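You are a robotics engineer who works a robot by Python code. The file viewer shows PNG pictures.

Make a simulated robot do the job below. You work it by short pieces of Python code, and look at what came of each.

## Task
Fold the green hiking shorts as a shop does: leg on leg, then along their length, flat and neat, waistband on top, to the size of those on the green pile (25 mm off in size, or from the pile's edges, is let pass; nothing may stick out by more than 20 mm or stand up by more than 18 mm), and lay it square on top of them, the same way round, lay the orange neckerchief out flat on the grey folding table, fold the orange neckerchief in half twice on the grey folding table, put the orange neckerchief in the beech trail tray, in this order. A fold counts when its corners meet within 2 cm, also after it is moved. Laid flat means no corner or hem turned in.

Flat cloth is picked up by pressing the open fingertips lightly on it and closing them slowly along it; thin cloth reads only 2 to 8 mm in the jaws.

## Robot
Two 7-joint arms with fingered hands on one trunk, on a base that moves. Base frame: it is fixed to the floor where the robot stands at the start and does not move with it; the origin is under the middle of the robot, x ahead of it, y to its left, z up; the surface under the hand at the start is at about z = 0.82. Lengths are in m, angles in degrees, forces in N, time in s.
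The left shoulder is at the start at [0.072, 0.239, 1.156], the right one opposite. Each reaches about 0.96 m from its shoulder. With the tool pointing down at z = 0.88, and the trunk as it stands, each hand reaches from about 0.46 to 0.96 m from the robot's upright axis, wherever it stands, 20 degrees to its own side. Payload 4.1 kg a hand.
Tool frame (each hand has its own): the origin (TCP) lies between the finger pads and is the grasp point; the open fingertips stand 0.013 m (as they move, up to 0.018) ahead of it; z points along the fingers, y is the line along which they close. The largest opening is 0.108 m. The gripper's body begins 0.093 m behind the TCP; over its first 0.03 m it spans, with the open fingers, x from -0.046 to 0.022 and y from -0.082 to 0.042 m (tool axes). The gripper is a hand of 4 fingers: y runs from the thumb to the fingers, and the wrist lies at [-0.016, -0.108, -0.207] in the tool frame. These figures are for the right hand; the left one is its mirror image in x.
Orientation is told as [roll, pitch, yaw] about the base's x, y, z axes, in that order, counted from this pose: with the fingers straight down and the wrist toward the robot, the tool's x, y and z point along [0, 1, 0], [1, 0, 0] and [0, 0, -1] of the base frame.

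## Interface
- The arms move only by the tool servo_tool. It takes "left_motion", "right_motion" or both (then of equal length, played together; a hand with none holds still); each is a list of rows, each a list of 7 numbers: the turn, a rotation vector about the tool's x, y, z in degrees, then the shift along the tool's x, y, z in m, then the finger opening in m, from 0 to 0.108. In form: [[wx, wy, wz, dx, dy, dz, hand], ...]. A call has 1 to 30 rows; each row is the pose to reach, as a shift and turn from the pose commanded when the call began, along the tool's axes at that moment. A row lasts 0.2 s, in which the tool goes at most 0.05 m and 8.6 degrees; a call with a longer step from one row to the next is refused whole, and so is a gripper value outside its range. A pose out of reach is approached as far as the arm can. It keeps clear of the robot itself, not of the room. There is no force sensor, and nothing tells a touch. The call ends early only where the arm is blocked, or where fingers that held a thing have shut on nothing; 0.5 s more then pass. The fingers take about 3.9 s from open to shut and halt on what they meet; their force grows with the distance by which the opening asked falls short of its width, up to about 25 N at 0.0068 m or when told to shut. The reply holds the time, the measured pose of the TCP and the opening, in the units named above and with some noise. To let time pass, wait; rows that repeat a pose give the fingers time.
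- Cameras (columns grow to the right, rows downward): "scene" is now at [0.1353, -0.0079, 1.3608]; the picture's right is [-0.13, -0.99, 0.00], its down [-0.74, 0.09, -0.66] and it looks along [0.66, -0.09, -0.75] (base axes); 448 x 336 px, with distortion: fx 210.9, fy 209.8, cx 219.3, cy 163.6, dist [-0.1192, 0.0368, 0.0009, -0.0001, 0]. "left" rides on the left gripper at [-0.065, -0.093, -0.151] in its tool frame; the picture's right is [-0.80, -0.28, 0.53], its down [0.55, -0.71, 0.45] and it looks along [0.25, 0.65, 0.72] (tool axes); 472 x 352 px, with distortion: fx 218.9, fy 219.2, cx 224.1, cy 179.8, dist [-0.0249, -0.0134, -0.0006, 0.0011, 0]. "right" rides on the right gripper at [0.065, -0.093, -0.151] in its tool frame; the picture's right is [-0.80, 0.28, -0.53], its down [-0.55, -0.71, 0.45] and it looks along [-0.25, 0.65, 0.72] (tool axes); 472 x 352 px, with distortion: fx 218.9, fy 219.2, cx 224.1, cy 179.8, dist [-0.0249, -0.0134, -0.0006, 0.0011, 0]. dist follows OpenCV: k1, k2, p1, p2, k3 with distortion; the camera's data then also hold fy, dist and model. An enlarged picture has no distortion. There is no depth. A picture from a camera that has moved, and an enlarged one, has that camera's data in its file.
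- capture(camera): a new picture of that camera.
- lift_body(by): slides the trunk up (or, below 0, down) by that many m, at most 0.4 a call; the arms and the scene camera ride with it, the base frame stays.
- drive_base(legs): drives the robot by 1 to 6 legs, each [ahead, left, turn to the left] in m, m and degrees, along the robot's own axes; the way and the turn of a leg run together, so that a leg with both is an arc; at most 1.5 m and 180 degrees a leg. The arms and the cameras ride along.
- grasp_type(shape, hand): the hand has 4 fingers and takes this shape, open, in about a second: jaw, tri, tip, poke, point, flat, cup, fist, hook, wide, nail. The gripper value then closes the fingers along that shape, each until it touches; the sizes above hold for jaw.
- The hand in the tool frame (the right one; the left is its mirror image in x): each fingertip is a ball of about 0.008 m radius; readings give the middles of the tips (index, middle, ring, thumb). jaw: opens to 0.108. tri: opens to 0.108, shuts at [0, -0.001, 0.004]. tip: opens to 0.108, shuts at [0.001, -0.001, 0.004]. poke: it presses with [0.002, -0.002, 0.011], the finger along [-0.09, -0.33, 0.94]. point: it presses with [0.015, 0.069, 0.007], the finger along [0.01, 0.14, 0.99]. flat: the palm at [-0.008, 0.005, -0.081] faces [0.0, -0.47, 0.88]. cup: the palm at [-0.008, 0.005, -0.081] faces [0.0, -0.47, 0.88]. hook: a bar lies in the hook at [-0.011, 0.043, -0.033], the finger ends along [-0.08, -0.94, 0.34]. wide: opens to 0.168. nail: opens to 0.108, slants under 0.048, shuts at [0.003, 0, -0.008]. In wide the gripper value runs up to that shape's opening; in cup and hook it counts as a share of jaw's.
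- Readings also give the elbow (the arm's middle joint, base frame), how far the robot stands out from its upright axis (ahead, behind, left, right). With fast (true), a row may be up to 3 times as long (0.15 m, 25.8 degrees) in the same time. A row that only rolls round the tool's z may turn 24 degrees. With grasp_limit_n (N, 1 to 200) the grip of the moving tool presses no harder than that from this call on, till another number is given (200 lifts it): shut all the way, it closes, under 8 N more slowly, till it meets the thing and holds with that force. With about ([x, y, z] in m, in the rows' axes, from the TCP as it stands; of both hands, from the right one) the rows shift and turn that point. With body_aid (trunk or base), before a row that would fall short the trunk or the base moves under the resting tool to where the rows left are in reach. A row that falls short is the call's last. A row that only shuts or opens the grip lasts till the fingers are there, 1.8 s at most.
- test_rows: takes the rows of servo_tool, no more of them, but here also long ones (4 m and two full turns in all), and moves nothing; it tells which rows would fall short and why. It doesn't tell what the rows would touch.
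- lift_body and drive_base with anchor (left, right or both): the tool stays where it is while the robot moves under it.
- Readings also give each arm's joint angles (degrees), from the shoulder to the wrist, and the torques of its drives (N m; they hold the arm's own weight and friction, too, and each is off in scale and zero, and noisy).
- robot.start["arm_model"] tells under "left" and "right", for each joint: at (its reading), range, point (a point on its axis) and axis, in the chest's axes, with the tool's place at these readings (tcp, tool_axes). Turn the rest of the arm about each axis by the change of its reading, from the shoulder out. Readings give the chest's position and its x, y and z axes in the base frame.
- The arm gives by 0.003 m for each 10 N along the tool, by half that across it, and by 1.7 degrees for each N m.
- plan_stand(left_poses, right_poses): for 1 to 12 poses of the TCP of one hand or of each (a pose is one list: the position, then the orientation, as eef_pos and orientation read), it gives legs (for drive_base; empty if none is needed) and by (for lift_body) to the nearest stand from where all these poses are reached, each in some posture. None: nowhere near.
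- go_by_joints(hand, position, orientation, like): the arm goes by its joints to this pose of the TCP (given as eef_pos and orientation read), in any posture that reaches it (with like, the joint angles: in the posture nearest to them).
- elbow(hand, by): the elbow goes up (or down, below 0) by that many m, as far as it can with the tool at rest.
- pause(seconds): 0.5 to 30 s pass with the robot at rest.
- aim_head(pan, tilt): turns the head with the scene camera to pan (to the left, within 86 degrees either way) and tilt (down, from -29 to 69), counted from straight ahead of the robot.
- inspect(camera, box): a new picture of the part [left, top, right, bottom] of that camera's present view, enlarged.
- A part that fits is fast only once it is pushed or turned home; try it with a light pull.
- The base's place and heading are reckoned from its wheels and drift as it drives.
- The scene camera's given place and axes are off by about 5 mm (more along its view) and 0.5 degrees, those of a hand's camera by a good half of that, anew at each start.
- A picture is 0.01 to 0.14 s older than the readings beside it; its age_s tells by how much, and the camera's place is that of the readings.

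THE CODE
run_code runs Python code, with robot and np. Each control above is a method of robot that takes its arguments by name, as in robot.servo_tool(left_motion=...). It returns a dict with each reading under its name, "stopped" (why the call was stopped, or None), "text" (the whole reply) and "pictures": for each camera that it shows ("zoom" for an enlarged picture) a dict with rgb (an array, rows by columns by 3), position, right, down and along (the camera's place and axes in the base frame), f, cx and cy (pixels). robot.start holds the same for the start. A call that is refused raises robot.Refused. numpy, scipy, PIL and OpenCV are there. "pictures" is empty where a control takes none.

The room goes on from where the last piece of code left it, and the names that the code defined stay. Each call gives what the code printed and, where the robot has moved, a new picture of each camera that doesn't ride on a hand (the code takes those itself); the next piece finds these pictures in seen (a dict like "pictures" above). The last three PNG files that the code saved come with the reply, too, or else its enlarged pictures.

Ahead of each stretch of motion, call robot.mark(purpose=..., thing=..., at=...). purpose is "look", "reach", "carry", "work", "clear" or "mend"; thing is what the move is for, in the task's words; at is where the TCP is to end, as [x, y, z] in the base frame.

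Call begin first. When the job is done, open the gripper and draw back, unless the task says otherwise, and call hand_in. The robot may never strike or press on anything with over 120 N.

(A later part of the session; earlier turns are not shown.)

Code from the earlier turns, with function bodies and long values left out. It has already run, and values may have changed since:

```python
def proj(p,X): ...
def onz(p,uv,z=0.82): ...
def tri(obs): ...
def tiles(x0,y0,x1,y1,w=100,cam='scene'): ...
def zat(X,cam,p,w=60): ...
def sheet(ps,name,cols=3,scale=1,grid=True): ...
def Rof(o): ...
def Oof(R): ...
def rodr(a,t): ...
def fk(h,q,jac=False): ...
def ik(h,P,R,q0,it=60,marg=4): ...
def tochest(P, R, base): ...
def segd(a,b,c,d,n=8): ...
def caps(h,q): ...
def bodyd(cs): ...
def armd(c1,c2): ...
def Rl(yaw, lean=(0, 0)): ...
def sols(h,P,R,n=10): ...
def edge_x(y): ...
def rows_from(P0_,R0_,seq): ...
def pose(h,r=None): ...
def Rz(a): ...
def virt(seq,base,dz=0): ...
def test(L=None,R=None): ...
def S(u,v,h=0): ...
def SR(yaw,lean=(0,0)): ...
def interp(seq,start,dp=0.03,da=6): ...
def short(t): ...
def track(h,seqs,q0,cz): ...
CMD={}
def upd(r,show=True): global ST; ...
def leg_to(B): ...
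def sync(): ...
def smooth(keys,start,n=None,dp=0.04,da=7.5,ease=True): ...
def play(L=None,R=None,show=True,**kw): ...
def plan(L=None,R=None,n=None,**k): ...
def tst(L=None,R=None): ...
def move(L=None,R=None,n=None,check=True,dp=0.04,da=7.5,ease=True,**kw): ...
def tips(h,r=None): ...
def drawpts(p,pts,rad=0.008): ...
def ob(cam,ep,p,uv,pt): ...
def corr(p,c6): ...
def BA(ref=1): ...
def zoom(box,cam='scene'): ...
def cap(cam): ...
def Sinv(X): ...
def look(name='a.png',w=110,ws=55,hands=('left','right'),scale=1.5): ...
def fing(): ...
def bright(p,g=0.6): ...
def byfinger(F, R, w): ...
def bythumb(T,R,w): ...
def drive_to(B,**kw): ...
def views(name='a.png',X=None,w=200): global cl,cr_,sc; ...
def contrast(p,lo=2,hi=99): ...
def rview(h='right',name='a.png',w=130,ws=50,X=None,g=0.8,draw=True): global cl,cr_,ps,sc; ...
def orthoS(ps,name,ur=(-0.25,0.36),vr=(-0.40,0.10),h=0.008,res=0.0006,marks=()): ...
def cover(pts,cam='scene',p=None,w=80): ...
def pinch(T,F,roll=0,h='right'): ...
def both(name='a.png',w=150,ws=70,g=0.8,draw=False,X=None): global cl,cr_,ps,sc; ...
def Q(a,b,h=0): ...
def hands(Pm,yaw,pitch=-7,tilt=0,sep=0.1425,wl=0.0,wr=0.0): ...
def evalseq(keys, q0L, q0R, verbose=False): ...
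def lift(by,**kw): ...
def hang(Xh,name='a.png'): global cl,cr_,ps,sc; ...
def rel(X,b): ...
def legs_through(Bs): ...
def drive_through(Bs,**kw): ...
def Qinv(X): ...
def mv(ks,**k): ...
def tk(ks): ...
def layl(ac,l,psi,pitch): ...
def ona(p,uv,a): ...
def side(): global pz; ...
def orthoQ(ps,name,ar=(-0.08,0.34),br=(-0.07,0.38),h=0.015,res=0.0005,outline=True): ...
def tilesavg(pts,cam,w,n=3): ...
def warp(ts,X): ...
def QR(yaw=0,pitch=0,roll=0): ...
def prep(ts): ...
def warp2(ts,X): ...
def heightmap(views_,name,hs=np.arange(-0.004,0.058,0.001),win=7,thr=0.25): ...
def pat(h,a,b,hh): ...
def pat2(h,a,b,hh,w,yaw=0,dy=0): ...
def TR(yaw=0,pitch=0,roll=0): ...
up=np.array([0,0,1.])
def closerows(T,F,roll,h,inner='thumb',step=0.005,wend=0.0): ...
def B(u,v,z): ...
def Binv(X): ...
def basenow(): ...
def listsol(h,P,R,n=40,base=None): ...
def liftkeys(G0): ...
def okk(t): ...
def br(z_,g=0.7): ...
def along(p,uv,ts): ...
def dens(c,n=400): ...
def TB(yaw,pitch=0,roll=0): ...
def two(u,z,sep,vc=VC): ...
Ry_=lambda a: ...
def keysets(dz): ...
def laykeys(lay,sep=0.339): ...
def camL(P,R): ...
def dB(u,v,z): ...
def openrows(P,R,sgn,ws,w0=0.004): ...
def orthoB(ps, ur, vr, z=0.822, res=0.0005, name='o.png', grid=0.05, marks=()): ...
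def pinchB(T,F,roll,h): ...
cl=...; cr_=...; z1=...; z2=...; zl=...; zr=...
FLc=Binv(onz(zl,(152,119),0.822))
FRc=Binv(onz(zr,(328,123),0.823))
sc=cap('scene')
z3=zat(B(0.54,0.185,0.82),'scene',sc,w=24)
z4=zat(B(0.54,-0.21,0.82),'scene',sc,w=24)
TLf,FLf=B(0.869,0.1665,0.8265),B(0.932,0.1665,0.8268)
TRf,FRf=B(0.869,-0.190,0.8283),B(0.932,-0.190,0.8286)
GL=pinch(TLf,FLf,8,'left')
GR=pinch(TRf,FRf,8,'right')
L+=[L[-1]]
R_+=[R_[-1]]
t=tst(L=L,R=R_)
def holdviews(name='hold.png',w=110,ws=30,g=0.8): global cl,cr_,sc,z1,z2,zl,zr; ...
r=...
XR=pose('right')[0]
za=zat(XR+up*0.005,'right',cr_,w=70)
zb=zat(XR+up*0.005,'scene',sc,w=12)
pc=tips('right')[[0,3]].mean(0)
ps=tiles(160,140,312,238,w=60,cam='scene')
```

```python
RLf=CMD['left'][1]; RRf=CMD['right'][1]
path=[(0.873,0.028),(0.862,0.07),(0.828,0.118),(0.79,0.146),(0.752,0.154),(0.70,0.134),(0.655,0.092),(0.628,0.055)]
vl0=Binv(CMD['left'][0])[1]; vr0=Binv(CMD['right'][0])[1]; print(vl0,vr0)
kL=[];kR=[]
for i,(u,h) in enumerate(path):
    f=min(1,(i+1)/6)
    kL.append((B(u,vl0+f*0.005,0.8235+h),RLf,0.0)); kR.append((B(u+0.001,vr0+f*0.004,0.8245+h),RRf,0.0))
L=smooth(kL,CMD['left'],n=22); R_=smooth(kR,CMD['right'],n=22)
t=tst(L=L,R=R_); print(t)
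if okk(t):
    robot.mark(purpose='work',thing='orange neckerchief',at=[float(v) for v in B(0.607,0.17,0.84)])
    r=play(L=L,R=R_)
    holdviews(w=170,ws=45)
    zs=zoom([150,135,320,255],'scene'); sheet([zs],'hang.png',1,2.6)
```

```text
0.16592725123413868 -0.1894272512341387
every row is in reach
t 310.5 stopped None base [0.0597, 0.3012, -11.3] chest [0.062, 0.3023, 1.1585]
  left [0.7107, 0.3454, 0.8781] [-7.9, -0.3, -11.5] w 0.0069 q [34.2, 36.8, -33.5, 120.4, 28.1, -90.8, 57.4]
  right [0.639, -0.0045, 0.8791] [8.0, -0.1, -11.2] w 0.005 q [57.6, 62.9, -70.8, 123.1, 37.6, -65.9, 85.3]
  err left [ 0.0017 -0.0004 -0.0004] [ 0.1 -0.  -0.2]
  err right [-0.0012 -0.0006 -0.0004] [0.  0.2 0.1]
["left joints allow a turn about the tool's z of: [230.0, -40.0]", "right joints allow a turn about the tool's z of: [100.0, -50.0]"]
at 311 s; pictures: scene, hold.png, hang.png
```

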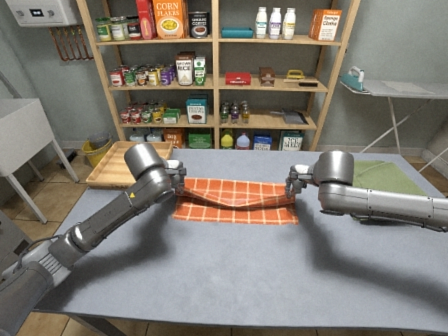

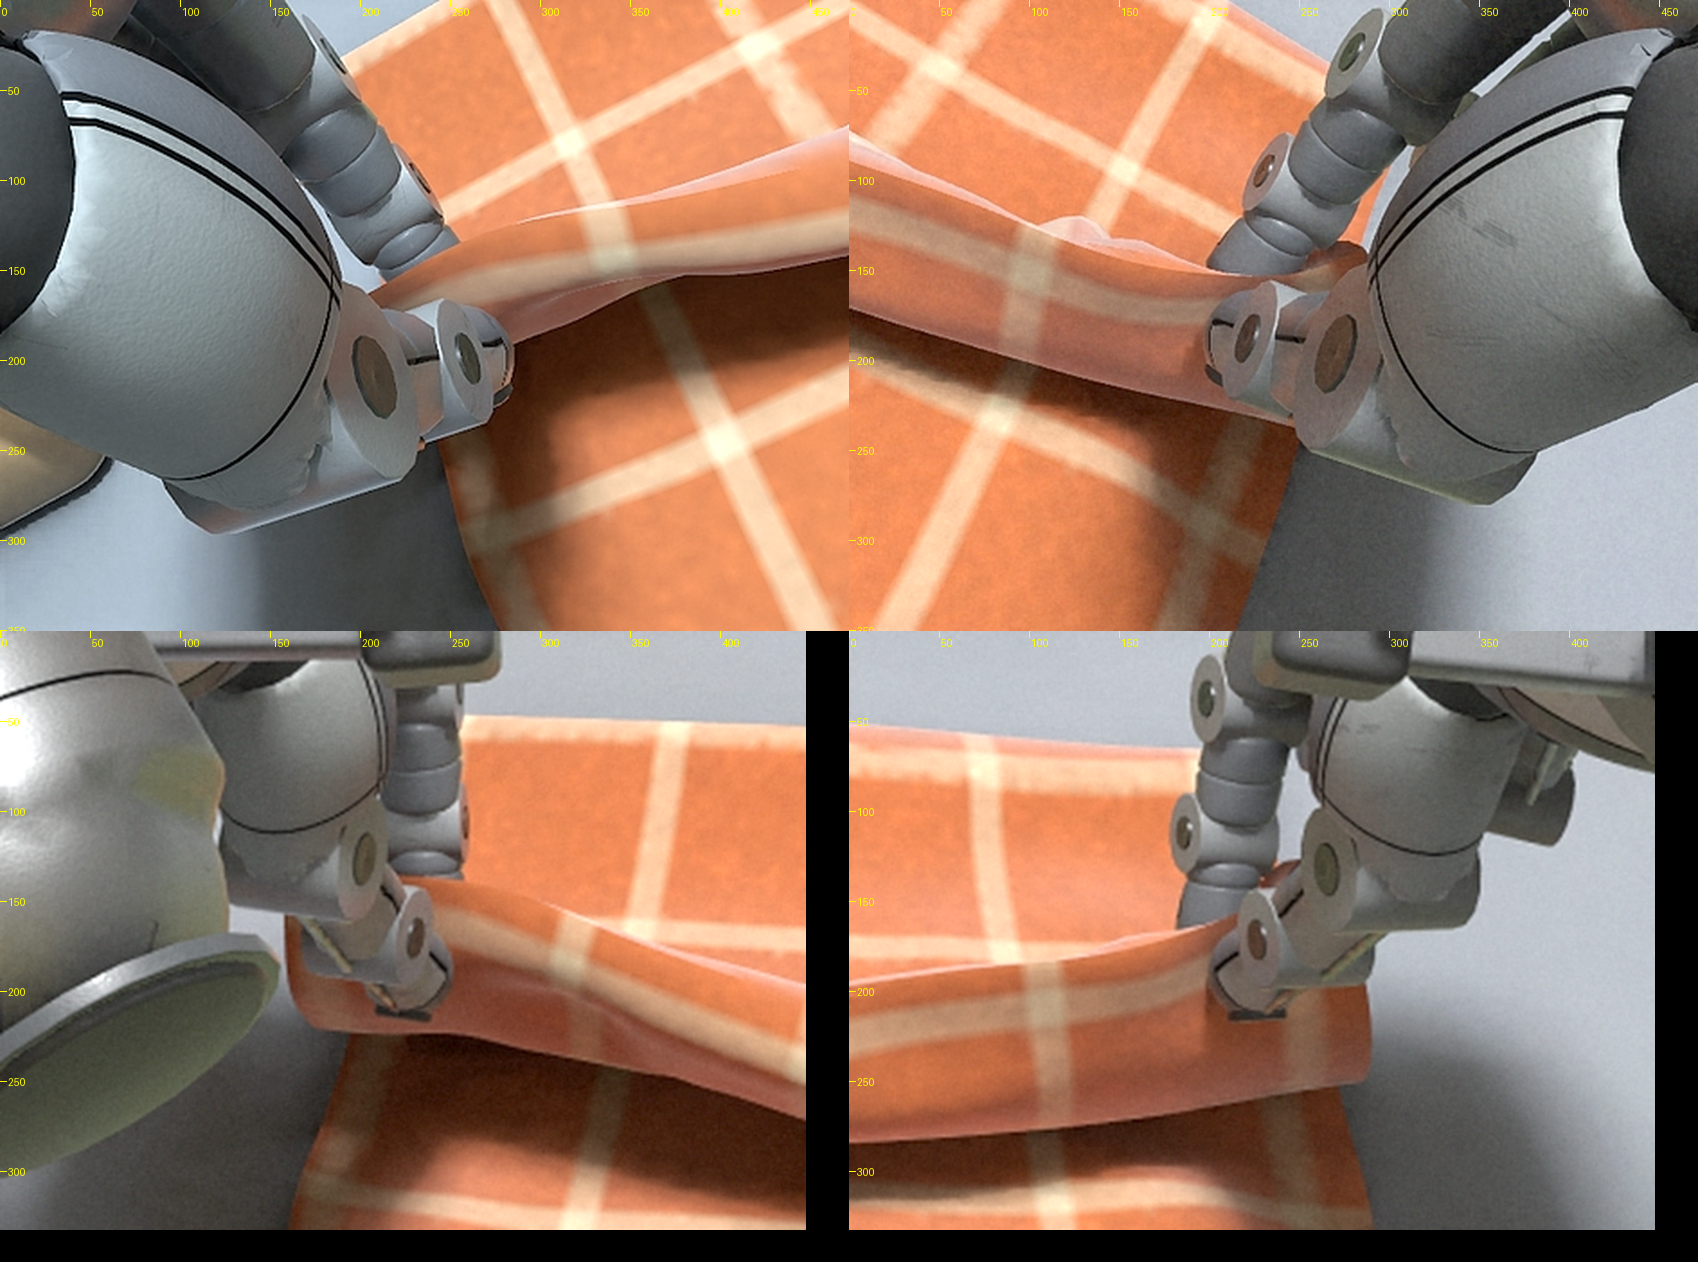

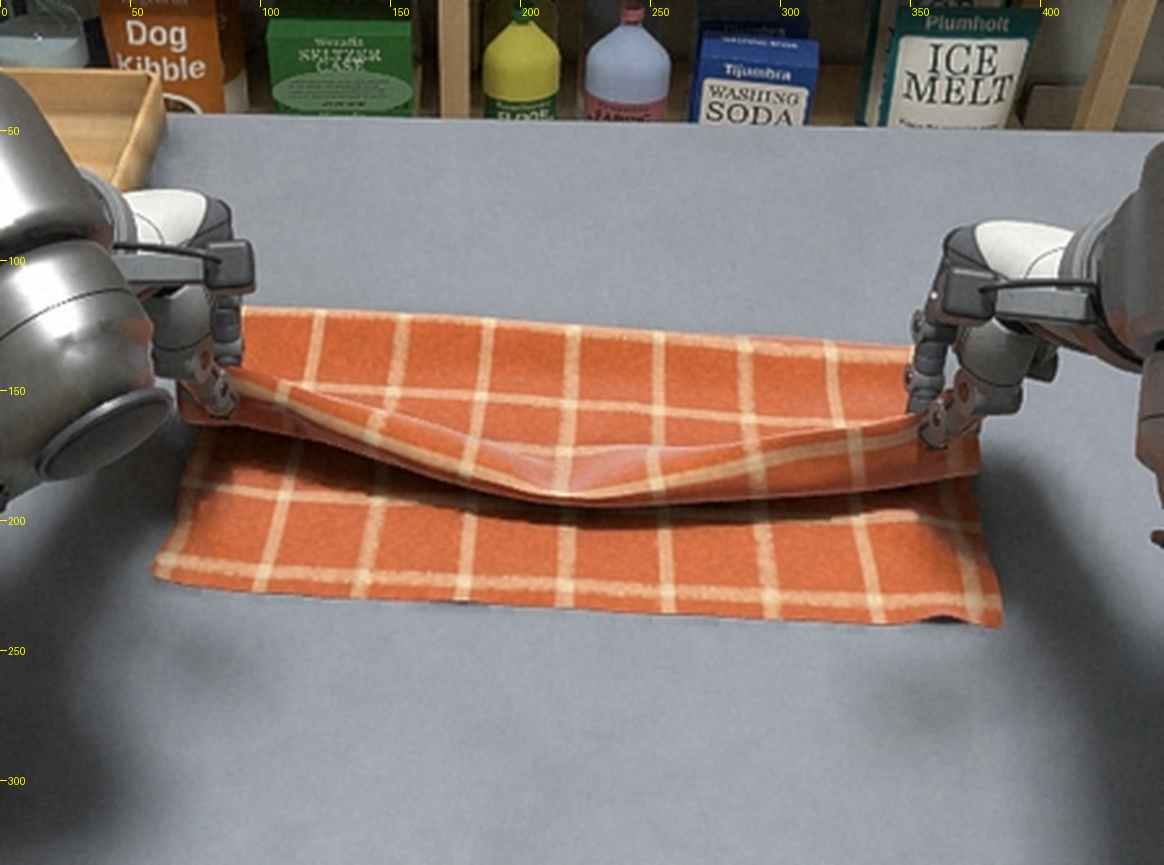

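```python
for nm,a,b,pa,pb in [('L s6',(352,165),(317,80),z1,zl),('R s6',(85,178),(153,94),z2,zr),('R s5',(75,80),(197,12),z2,zr),('L low s2',(322,318),(403,246),z1,zl),('R low s2',(112,313),(83,230),z2,zr)]:
    X,e=tri([(pa,a),(pb,b)]); print(nm,Binv(X).round(4),np.round(e,1).tolist())
for uv in [(59,221),(385,241),(217,232)]: print('near edge',Binv(onz(zs,uv,0.822)).round(4))
for uv in [(123,121),(220,129),(320,135)]: print('s5',Binv(onz(zs,uv,0.828)).round(4),Binv(onz(zs,uv,0.835)).round(4))
for uv in [(119,148),(219,155),(323,162)]: print('s6',Binv(onz(zs,uv,0.825)).round(4))
za=zat(B(0.735,0.15,0.83),'left',cl,w=120); zb=zat(B(0.725,-0.17,0.83),'right',cr_,w=120)
sheet([za,zb],'hold.png',2,1.8)
```

```text
L s6 [0.6812 0.1397 0.8301] [[0.4, -0.3], [-0.2, 0.4]]
R s6 [ 0.6779 -0.1539  0.823 ] [[-0.0, -0.0], [0.0, 0.0]]
R s5 [ 0.7226 -0.1544  0.8323] [[-0.8, -2.0], [-0.2, 1.7]]
L low s2 [0.6056 0.1384 0.8319] [[-1.3, 0.3], [0.9, -1.0]]
R low s2 [ 0.6118 -0.1537  0.8247] [[-0.1, -0.0], [0.1, 0.1]]
near edge [0.5557 0.1957 0.822 ]
near edge [ 0.5521 -0.2126  0.822 ]
near edge [ 0.552 -0.006  0.822]
s5 [0.7417 0.1414 0.828 ] [0.7341 0.1397 0.835 ]
s5 [ 0.7333 -0.0077  0.828 ] [ 0.7258 -0.0075  0.835 ]
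s5 [ 0.7298 -0.1566  0.828 ] [ 0.7223 -0.1545  0.835 ]
s6 [0.6867 0.139  0.825 ]
s6 [ 0.682  -0.0069  0.825 ]
s6 [ 0.6777 -0.1542  0.825 ]
at 311 s; pictures: hold.png
```

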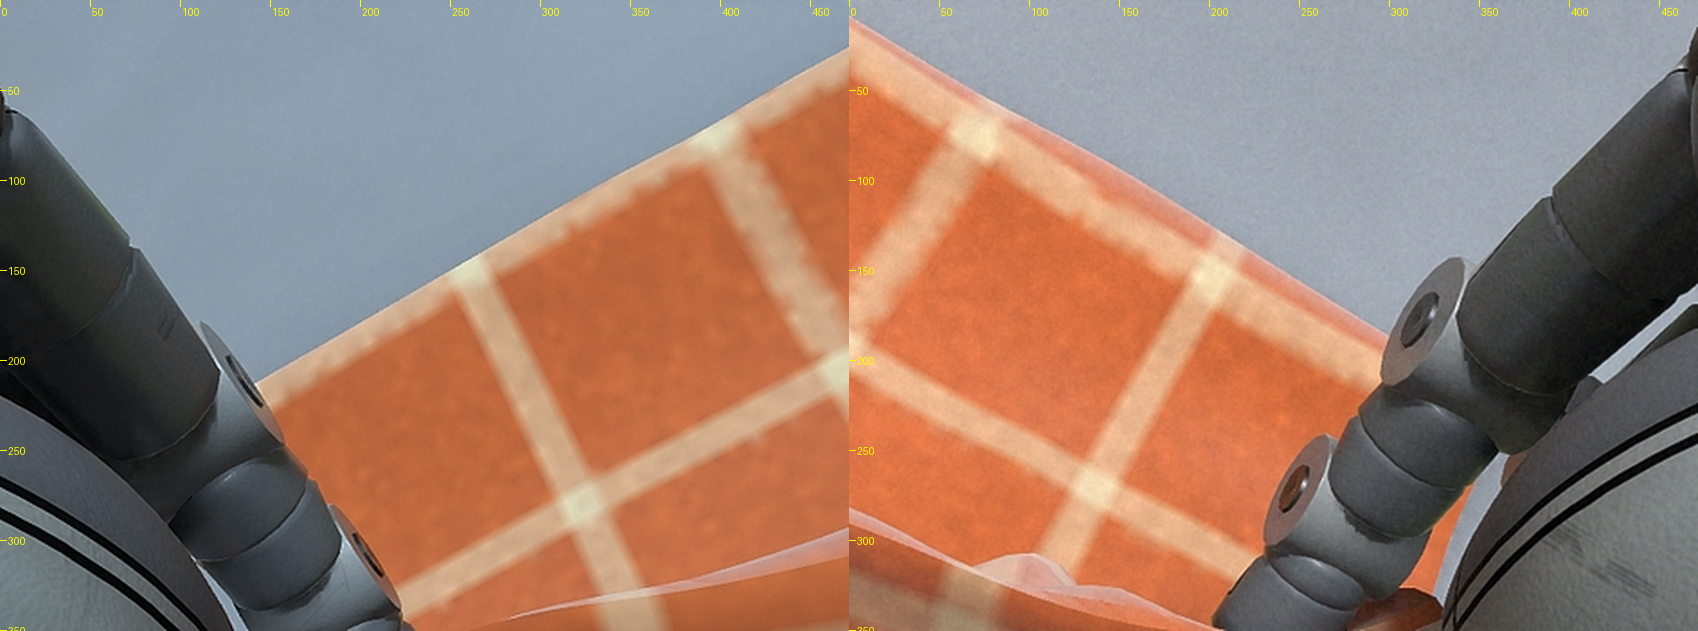

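```python
vl1=Binv(CMD['left'][0])[1]; vr1=Binv(CMD['right'][0])[1]
path=[(0.667,0.09),(0.712,0.122),(0.731,0.124),(0.707,0.103),(0.676,0.075),(0.652,0.055)]
kL=[(B(u-0.004,vl1,0.8235+h-0.002),RLf,0.0) for u,h in path]; kR=[(B(u+0.001,vr1,0.8245+h),RRf,0.0) for u,h in path]
L=smooth(kL[:3],CMD['left'],n=7)+smooth(kL[3:],kL[2],n=8); R_=smooth(kR[:3],CMD['right'],n=7)+smooth(kR[3:],kR[2],n=8)
t=tst(L=L,R=R_); print(t)
if okk(t):
    robot.mark(purpose='mend',thing='orange neckerchief',at=[float(v) for v in kL[-1][0]])
    r=play(L=L,R=R_)
    holdviews(w=170,ws=45)
    zs=zoom([150,135,320,255],'scene'); sheet([zs],'hang.png',1,2.6)
```

```text
every row is in reach
t 314.0 stopped None base [0.0597, 0.3012, -11.3] chest [0.0621, 0.3023, 1.1588]
  left [0.7304, 0.3419, 0.8755] [-8.0, -0.4, -11.4] w 0.0069 q [35.8, 36.3, -33.8, 116.4, 28.6, -88.6, 56.2]
  right [0.6627, -0.0092, 0.8789] [8.0, -0.2, -11.3] w 0.005 q [59.0, 61.2, -70.8, 118.6, 39.3, -64.2, 83.0]
  err left [ 0.0018  0.0001 -0.001 ] [-0.  -0.1 -0.1]
  err right [-0.001  -0.0006 -0.0006] [ 0.   0.1 -0. ]
["left joints allow a turn about the tool's z of: [230.0, -40.0]", "right joints allow a turn about the tool's z of: [100.0, -50.0]"]
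at 314 s; pictures: scene, hold.png, hang.png
```

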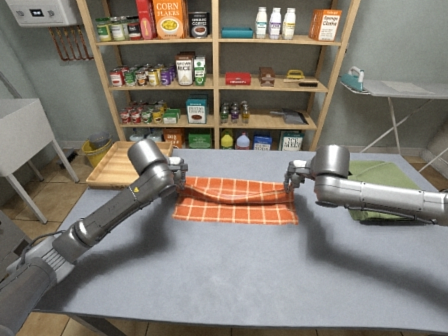

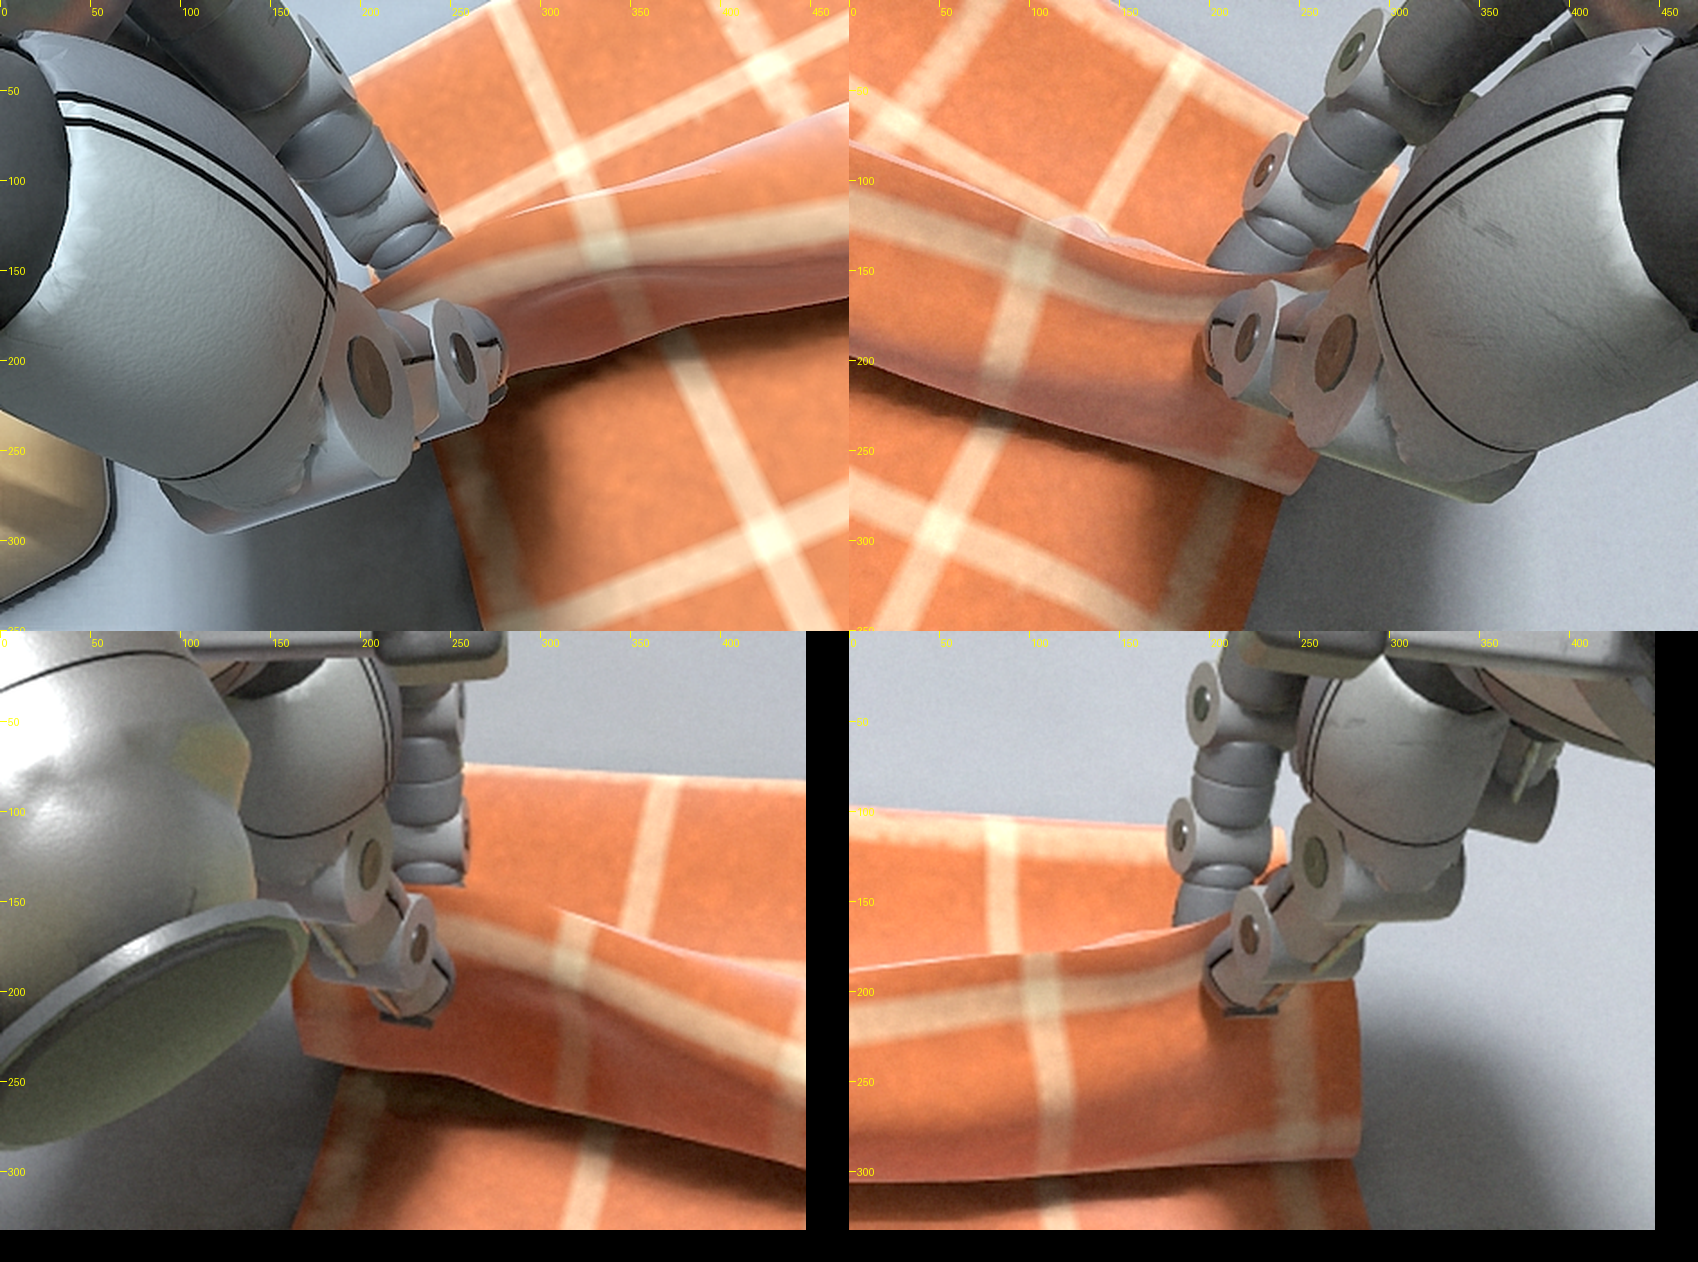

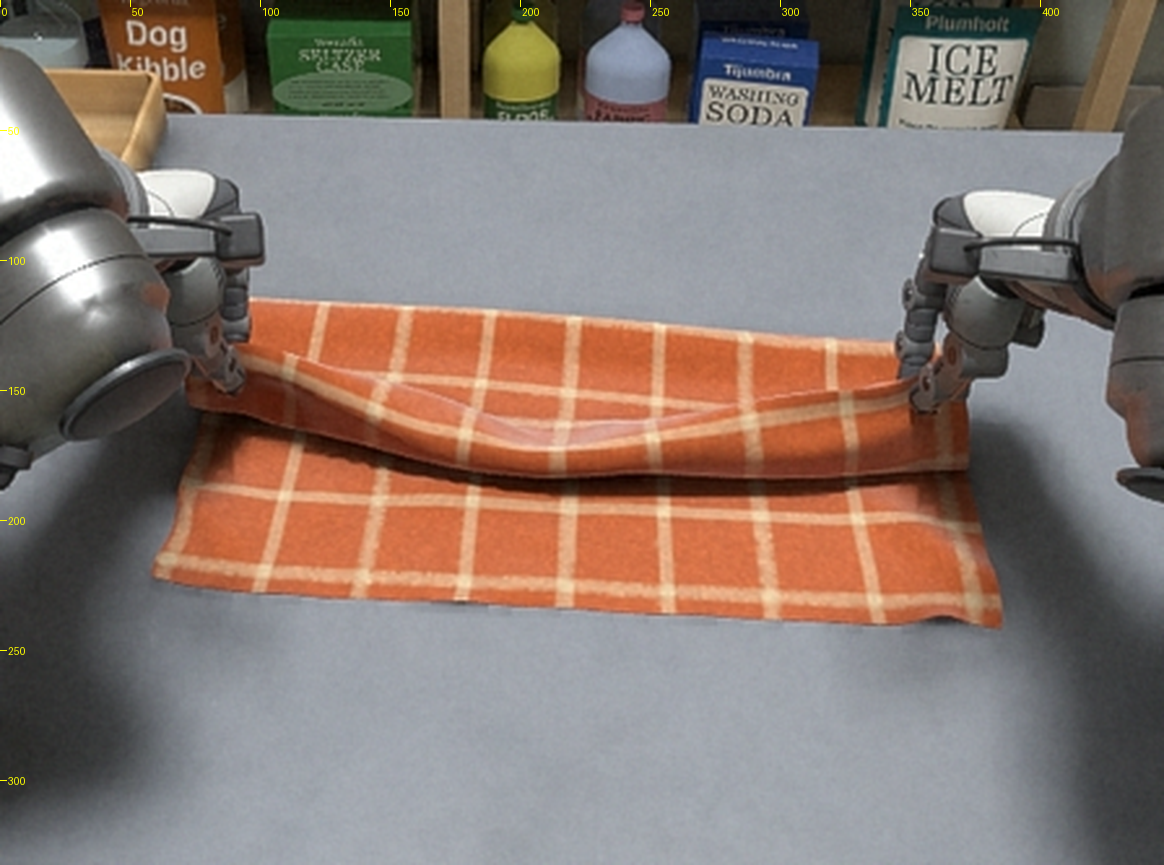

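```python
for nm,p,uv in [('L s6x2',zl,(317,89)),('L s6x3',zl,(426,38)),('R s6x7',zr,(28,68)),('R s6x8',zr,(132,123)),('L low s2',zl,(428,298)),('R low s2',zr,(49,297)),('sc s6x5',zs,(218,151)),('sc s6x4',zs,(185,148)),('sc s6x6',zs,(253,155)),('sc low s2x5',zs,(218,194)),('sc low s1x5',zs,(218,224))]:
    print(nm,[Binv(onz(p,uv,z_)).round(4)[:2].tolist() for z_ in (0.822,0.825,0.83)])
X,e=tri([(z2,(85,112)),(zr,(186,37))]); print('R s5',Binv(X).round(4),e)
```

```text
L s6x2 [[0.7007, 0.1412], [0.6987, 0.141], [0.6952, 0.1407]]
L s6x3 [[0.6978, 0.0928], [0.6958, 0.0933], [0.6924, 0.0941]]
R s6x7 [[0.6855, -0.105], [0.6837, -0.1055], [0.6808, -0.1064]]
R s6x8 [[0.6852, -0.1518], [0.6834, -0.1516], [0.6805, -0.1514]]
L low s2 [[0.6097, 0.1393], [0.609, 0.1392], [0.6077, 0.1389]]
R low s2 [[0.612, -0.154], [0.6112, -0.1539], [0.61, -0.1536]]
sc s6x5 [[0.693, -0.0055], [0.6901, -0.0054], [0.6852, -0.0053]]
sc s6x4 [[0.696, 0.0429], [0.6931, 0.0428], [0.6882, 0.0425]]
sc s6x6 [[0.6882, -0.0562], [0.6853, -0.0558], [0.6804, -0.0552]]
sc low s2x5 [[0.6129, -0.0065], [0.6104, -0.0064], [0.6062, -0.0063]]
sc low s1x5 [[0.5643, -0.0071], [0.562, -0.007], [0.5583, -0.0069]]
R s5 [ 0.728  -0.1549  0.8356] [array([-0.4, -0.5]), array([0.1, 0.5])]
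at 314 s; pictures: none, as the robot has not moved
```

```python
pr=[(0.692,0.10),(0.745,0.152),(0.775,0.159),(0.748,0.136),(0.712,0.105),(0.68,0.076),(0.656,0.054)]
pl=[(0.68,0.088),(0.72,0.122),(0.738,0.130),(0.718,0.114),(0.692,0.092),(0.667,0.069),(0.647,0.052)]
kL=[(B(u,vl1-0.001,0.8235+h),RLf,0.0) for u,h in pl]; kR=[(B(u+0.001,vr1+0.001,0.8245+h),RRf,0.0) for u,h in pr]
L=smooth(kL[:3],CMD['left'],n=8)+smooth(kL[3:],kL[2],n=10); R_=smooth(kR[:3],CMD['right'],n=8)+smooth(kR[3:],kR[2],n=10)
print(max(np.linalg.norm(a[0]-b[0]) for a,b in zip(L,R_)))
t=tst(L=L,R=R_); print(t)
if okk(t):
    robot.mark(purpose='mend',thing='orange neckerchief',at=[float(v) for v in kR[-1][0]])
    r=play(L=L,R=R_)
    holdviews(w=170,ws=45)
    zs=zoom([150,135,320,255],'scene'); sheet([zs],'hang.png',1,2.6)
```

```text
0.35764663205395975
every row is in reach
t 318.1 stopped None base [0.0597, 0.3012, -11.3] chest [0.0621, 0.3025, 1.1602]
  left [0.7296, 0.3412, 0.8752] [-8.0, -0.3, -11.4] w 0.0069 q [35.7, 36.3, -34.0, 116.4, 28.4, -88.5, 56.4]
  right [0.667, -0.0087, 0.8779] [8.0, -0.2, -11.3] w 0.005 q [59.3, 60.7, -71.2, 117.6, 39.2, -63.8, 82.9]
  err left [ 0.0021  0.0001 -0.0003] [-0.  -0.  -0.1]
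  err right [-0.0008 -0.0003 -0.0006] [ 0.   0.1 -0. ]
["left joints allow a turn about the tool's z of: [230.0, -40.0]", "right joints allow a turn about the tool's z of: [100.0, -50.0]"]
at 318 s; pictures: scene, hold.png, hang.png
```

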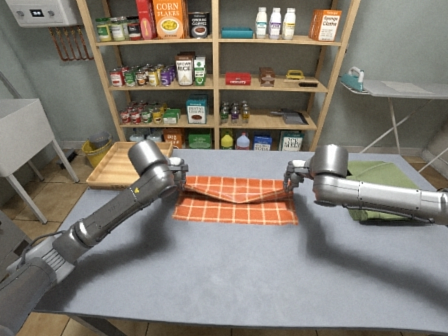

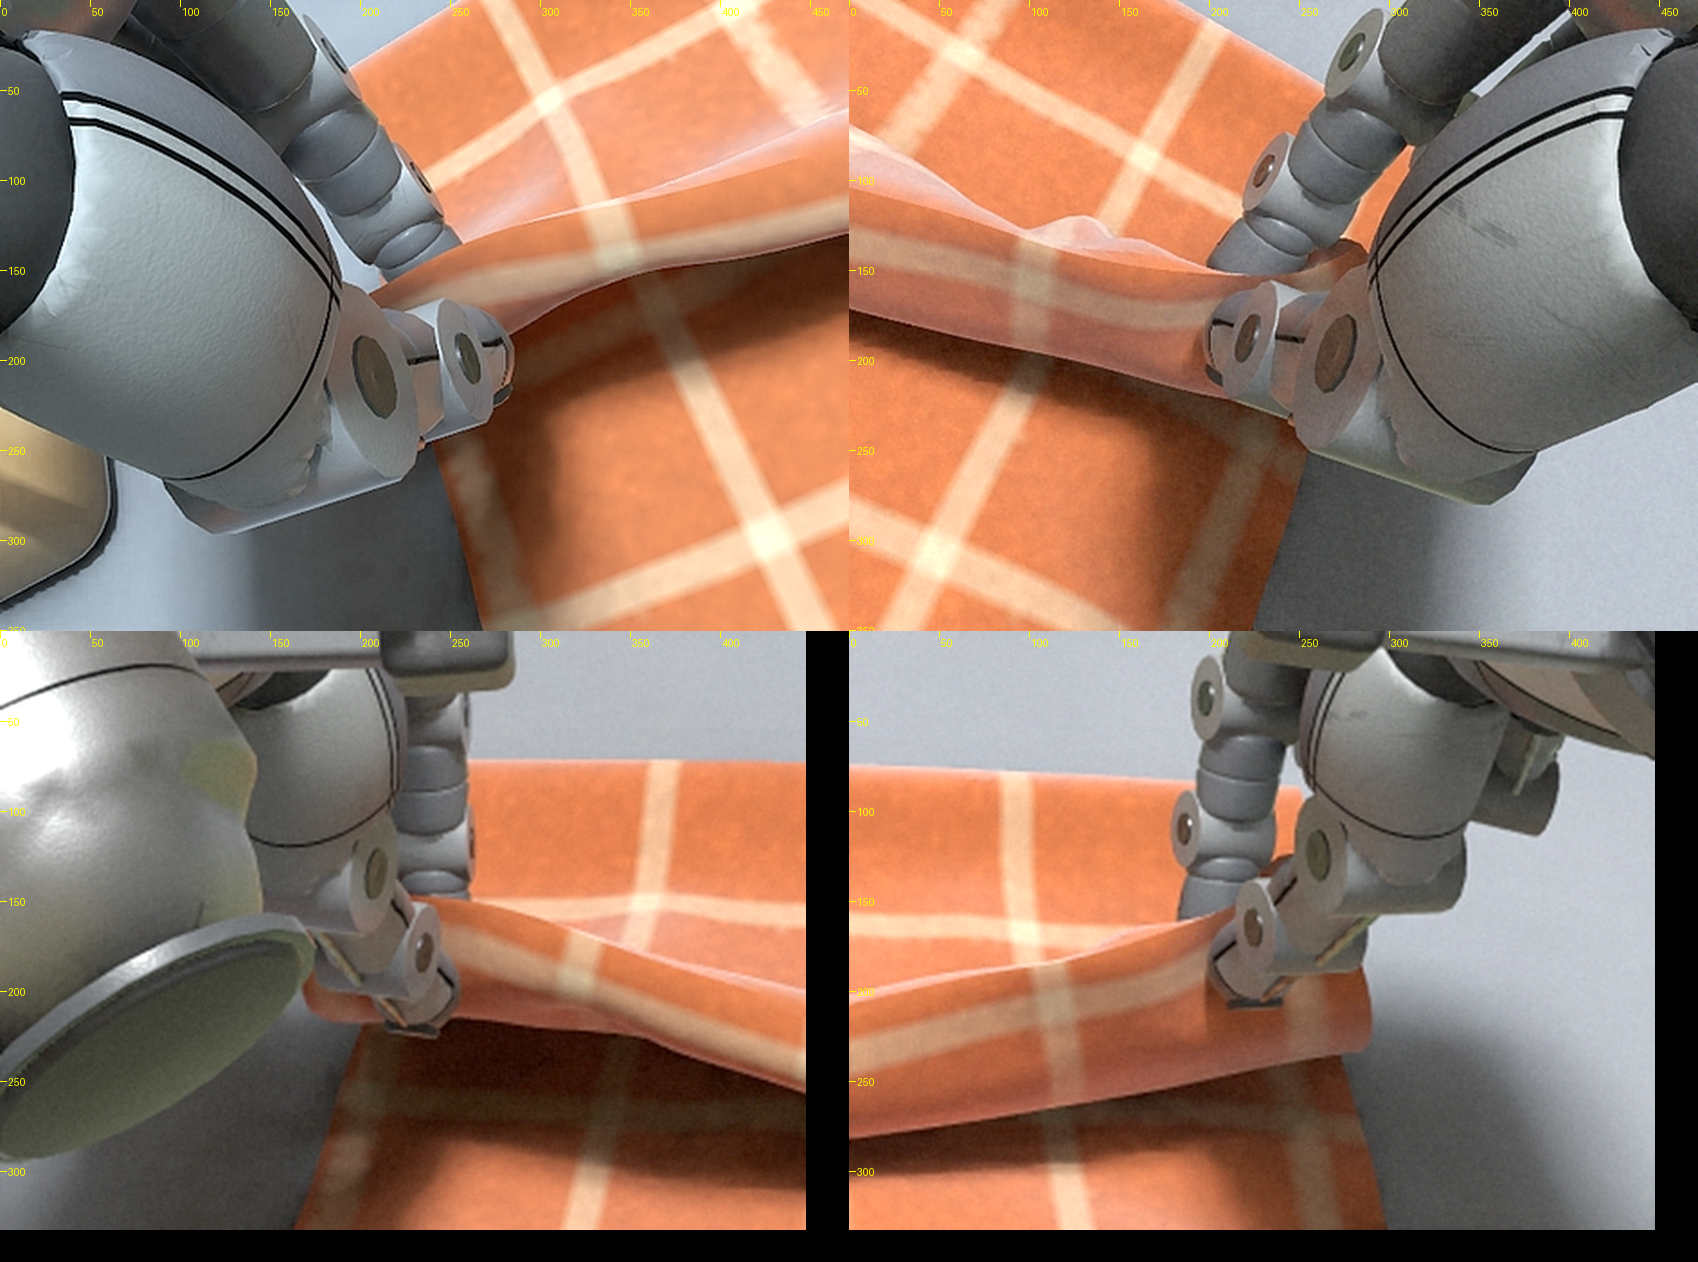

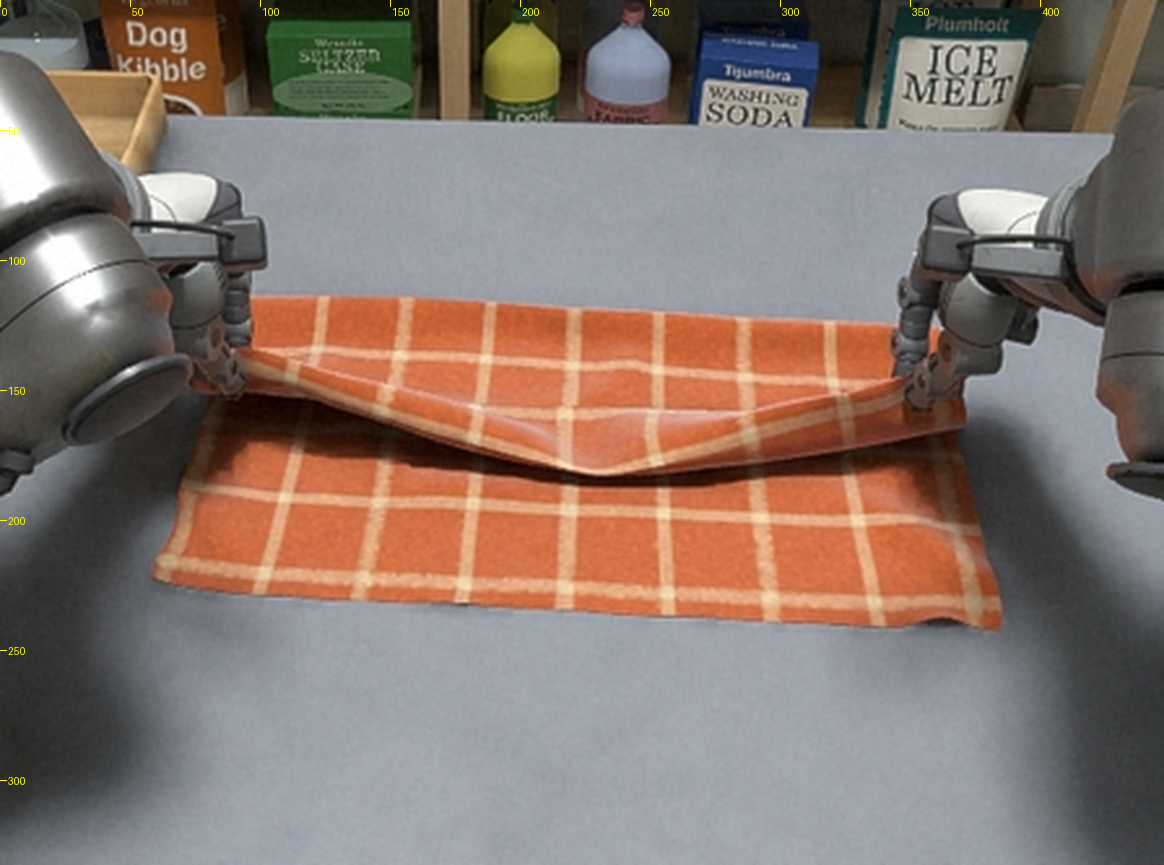

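```python
for nm,a,b,pa,pb in [('L s6',(360,150),(305,56),z1,zl),('R s6',(98,168),(163,88),z2,zr),('L low s2',None,(428,300),z1,zl),('R low s2',None,(46,308),z2,zr)]:
    if a: X,e=tri([(pa,a),(pb,b)]); print(nm,Binv(X).round(4),np.round(e,1).tolist())
    print('   ',nm,[Binv(onz(pb,b,z_)).round(4)[:2].tolist() for z_ in (0.822,0.825,0.83)])
print([Binv(onz(zs,(220,140),z_)).round(4) for z_ in (0.825,0.83)])
```

```text
L s6 [0.7137 0.1386 0.8285] [[-0.7, 0.5], [0.3, -0.8]]
    L s6 [[0.7185, 0.1392], [0.7162, 0.139], [0.7123, 0.1387]]
R s6 [ 0.7084 -0.1552  0.8257] [[-0.3, -0.2], [0.1, 0.3]]
    R s6 [[0.7111, -0.1553], [0.709, -0.1551], [0.7055, -0.1548]]
    L low s2 [[0.6085, 0.1391], [0.6078, 0.139], [0.6065, 0.1387]]
    R low s2 [[0.6124, -0.1535], [0.6117, -0.1533], [0.6106, -0.153]]
[array([ 0.7143, -0.0081,  0.825 ]), array([ 0.7092, -0.008 ,  0.83  ])]
at 318 s; pictures: none, as the robot has not moved
```

```python
kL=[(B(0.628,vl1,0.8235+0.035),RLf,0.0),(B(0.611,vl1,0.8235+0.021),RLf,0.0)]
kR=[(B(0.633,vr1,0.8245+0.036),RRf,0.0),(B(0.612,vr1,0.8245+0.021),RRf,0.0)]
L=smooth(kL,CMD['left'],n=6); R_=smooth(kR,CMD['right'],n=6)
t=tst(L=L,R=R_); print(t)
if okk(t):
    robot.mark(purpose='work',thing='orange neckerchief',at=[float(v) for v in kL[-1][0]])
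    r=play(L=L,R=R_)
    holdviews(w=190,ws=50)
    zs=zoom([150,135,320,255],'scene'); sheet([zs],'hang.png',1,2.6)
```

```text
every row is in reach
t 319.9 stopped None base [0.0597, 0.3012, -11.3] chest [0.0617, 0.3024, 1.16]
  left [0.6943, 0.3487, 0.8434] [-8.0, -0.4, -11.4] w 0.0069 q [29.6, 36.6, -35.6, 121.0, 24.1, -87.5, 57.7]
  right [0.622, -0.0011, 0.8449] [8.0, -0.1, -11.2] w 0.005 q [53.0, 61.9, -71.8, 123.6, 31.5, -65.2, 87.2]
  err left [ 0.002  -0.0004 -0.0011] [-0.  -0.1 -0.1]
  err right [-0.0015 -0.0005 -0.0006] [0.  0.2 0.1]
["left joints allow a turn about the tool's z of: [240.0, -40.0]", "right joints allow a turn about the tool's z of: [100.0, -50.0]"]
at 320 s; pictures: scene, hold.png, hang.png
```

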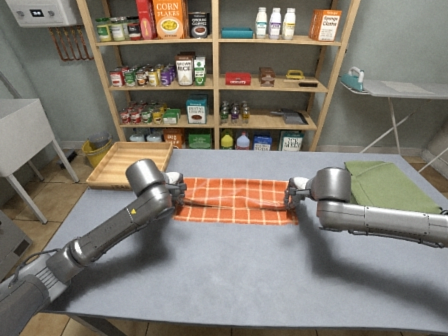

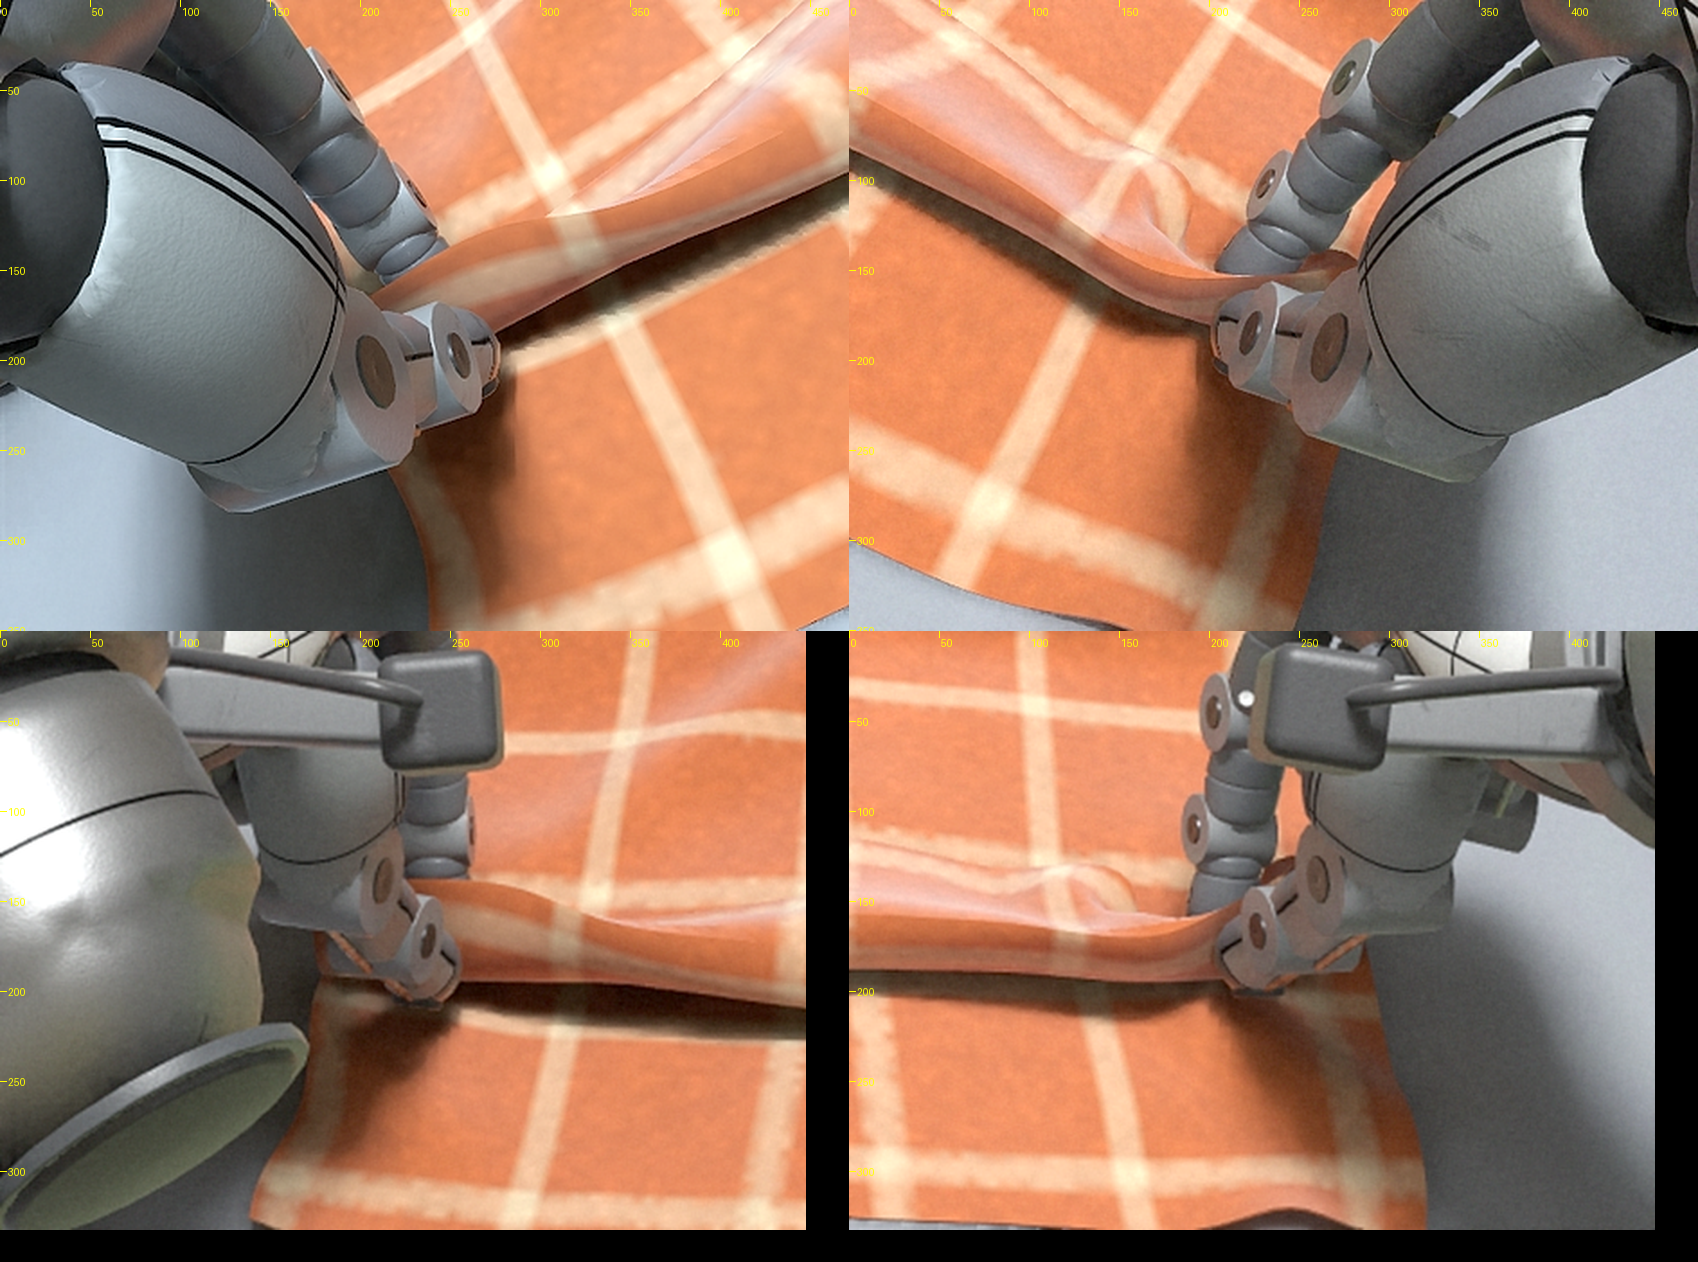

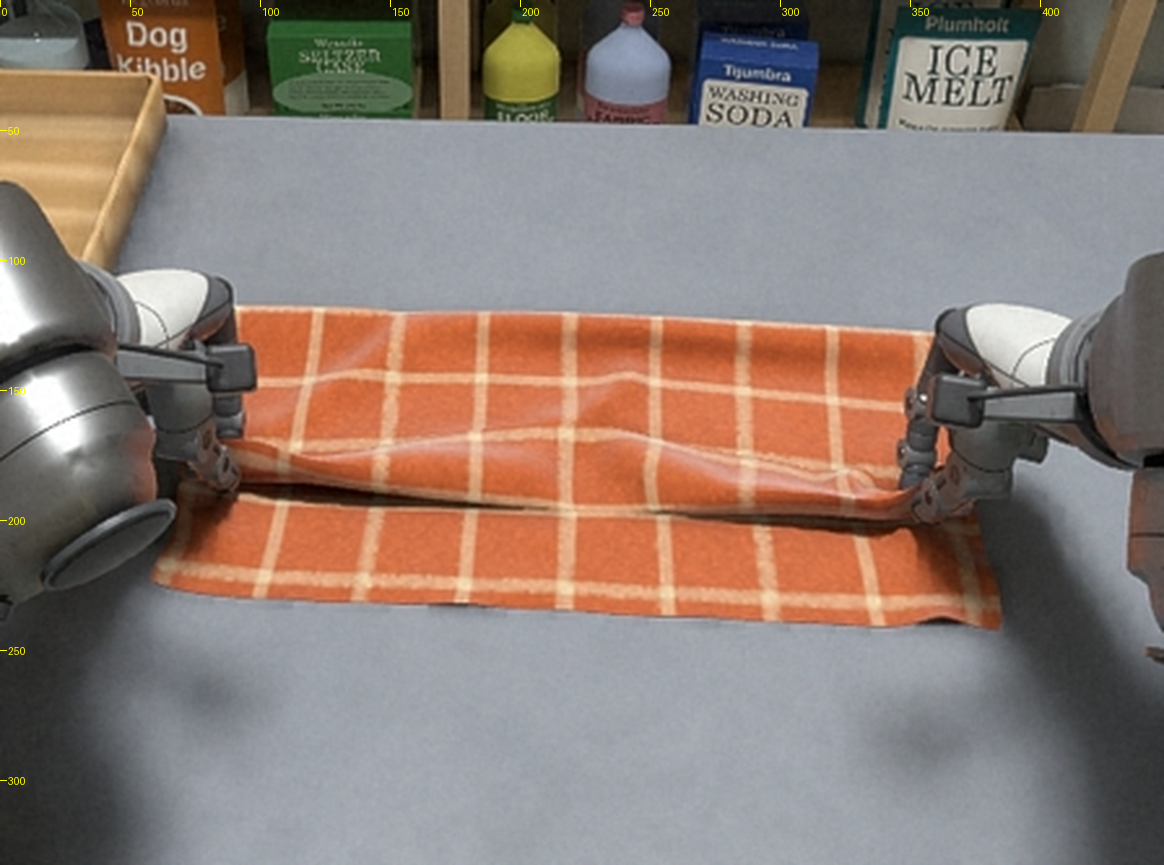

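```python
for nm,a,b,pa,pb in [('L s6',(349,60),(262,17),z1,zl),('L s7',(331,145),(307,96),z1,zl),('R s6',(103,42),(205,15),z2,zr),('L low s1',(292,314),(405,315),z1,zl),('R low s1',(153,301),(77,281),z2,zr),('R flap edge',(120,135),(162,86),z2,zr)]:
    X,e=tri([(pa,a),(pb,b)]); print(nm,Binv(X).round(4),np.round(e,1).tolist(),[Binv(onz(pb,b,z_)).round(4)[:2].tolist() for z_ in (0.822,0.825)])
print([Binv(onz(zs,uv,0.825)).round(4) for uv in [(219,148),(286,152),(321,154),(185,145)]])
zm=zat(B(0.63,-0.02,0.83),'right',cr_,w=130); zm2=zat(B(0.63,0.0,0.83),'scene',sc,w=60)
sheet([zm,zm2],'hold.png',2,1.8)
```

```text
L s6 [0.6966 0.141  0.8198] [[-0.0, 0.1], [-0.1, -0.1]] [[0.6944, 0.1408], [0.6914, 0.1406]]
L s7 [0.6362 0.1378 0.8327] [[-0.3, 0.3], [0.1, -0.5]] [[0.6435, 0.1386], [0.6414, 0.1384]]
R s6 [ 0.6861 -0.1512  0.8311] [[0.2, 4.0], [1.7, -3.4]] [[0.6926, -0.1516], [0.6897, -0.1515]]
L low s1 [0.5568 0.1402 0.8287] [[-2.6, 0.4], [2.5, -2.3]] [[0.5579, 0.1416], [0.5573, 0.1414]]
R low s1 [ 0.5629 -0.1541  0.8231] [[0.3, 0.1], [-0.2, -0.3]] [[0.5631, -0.1542], [0.5623, -0.1541]]
R flap edge [ 0.634  -0.1494  0.8356] [[-1.5, -2.5], [0.1, 2.9]] [[0.6448, -0.1493], [0.6427, -0.1492]]
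[array([ 0.6974, -0.0069,  0.825 ]), array([ 0.6955, -0.104 ,  0.825 ]), array([ 0.6947, -0.1542,  0.825 ]), array([0.7004, 0.0432, 0.825 ])]
at 320 s; pictures: hold.png
```

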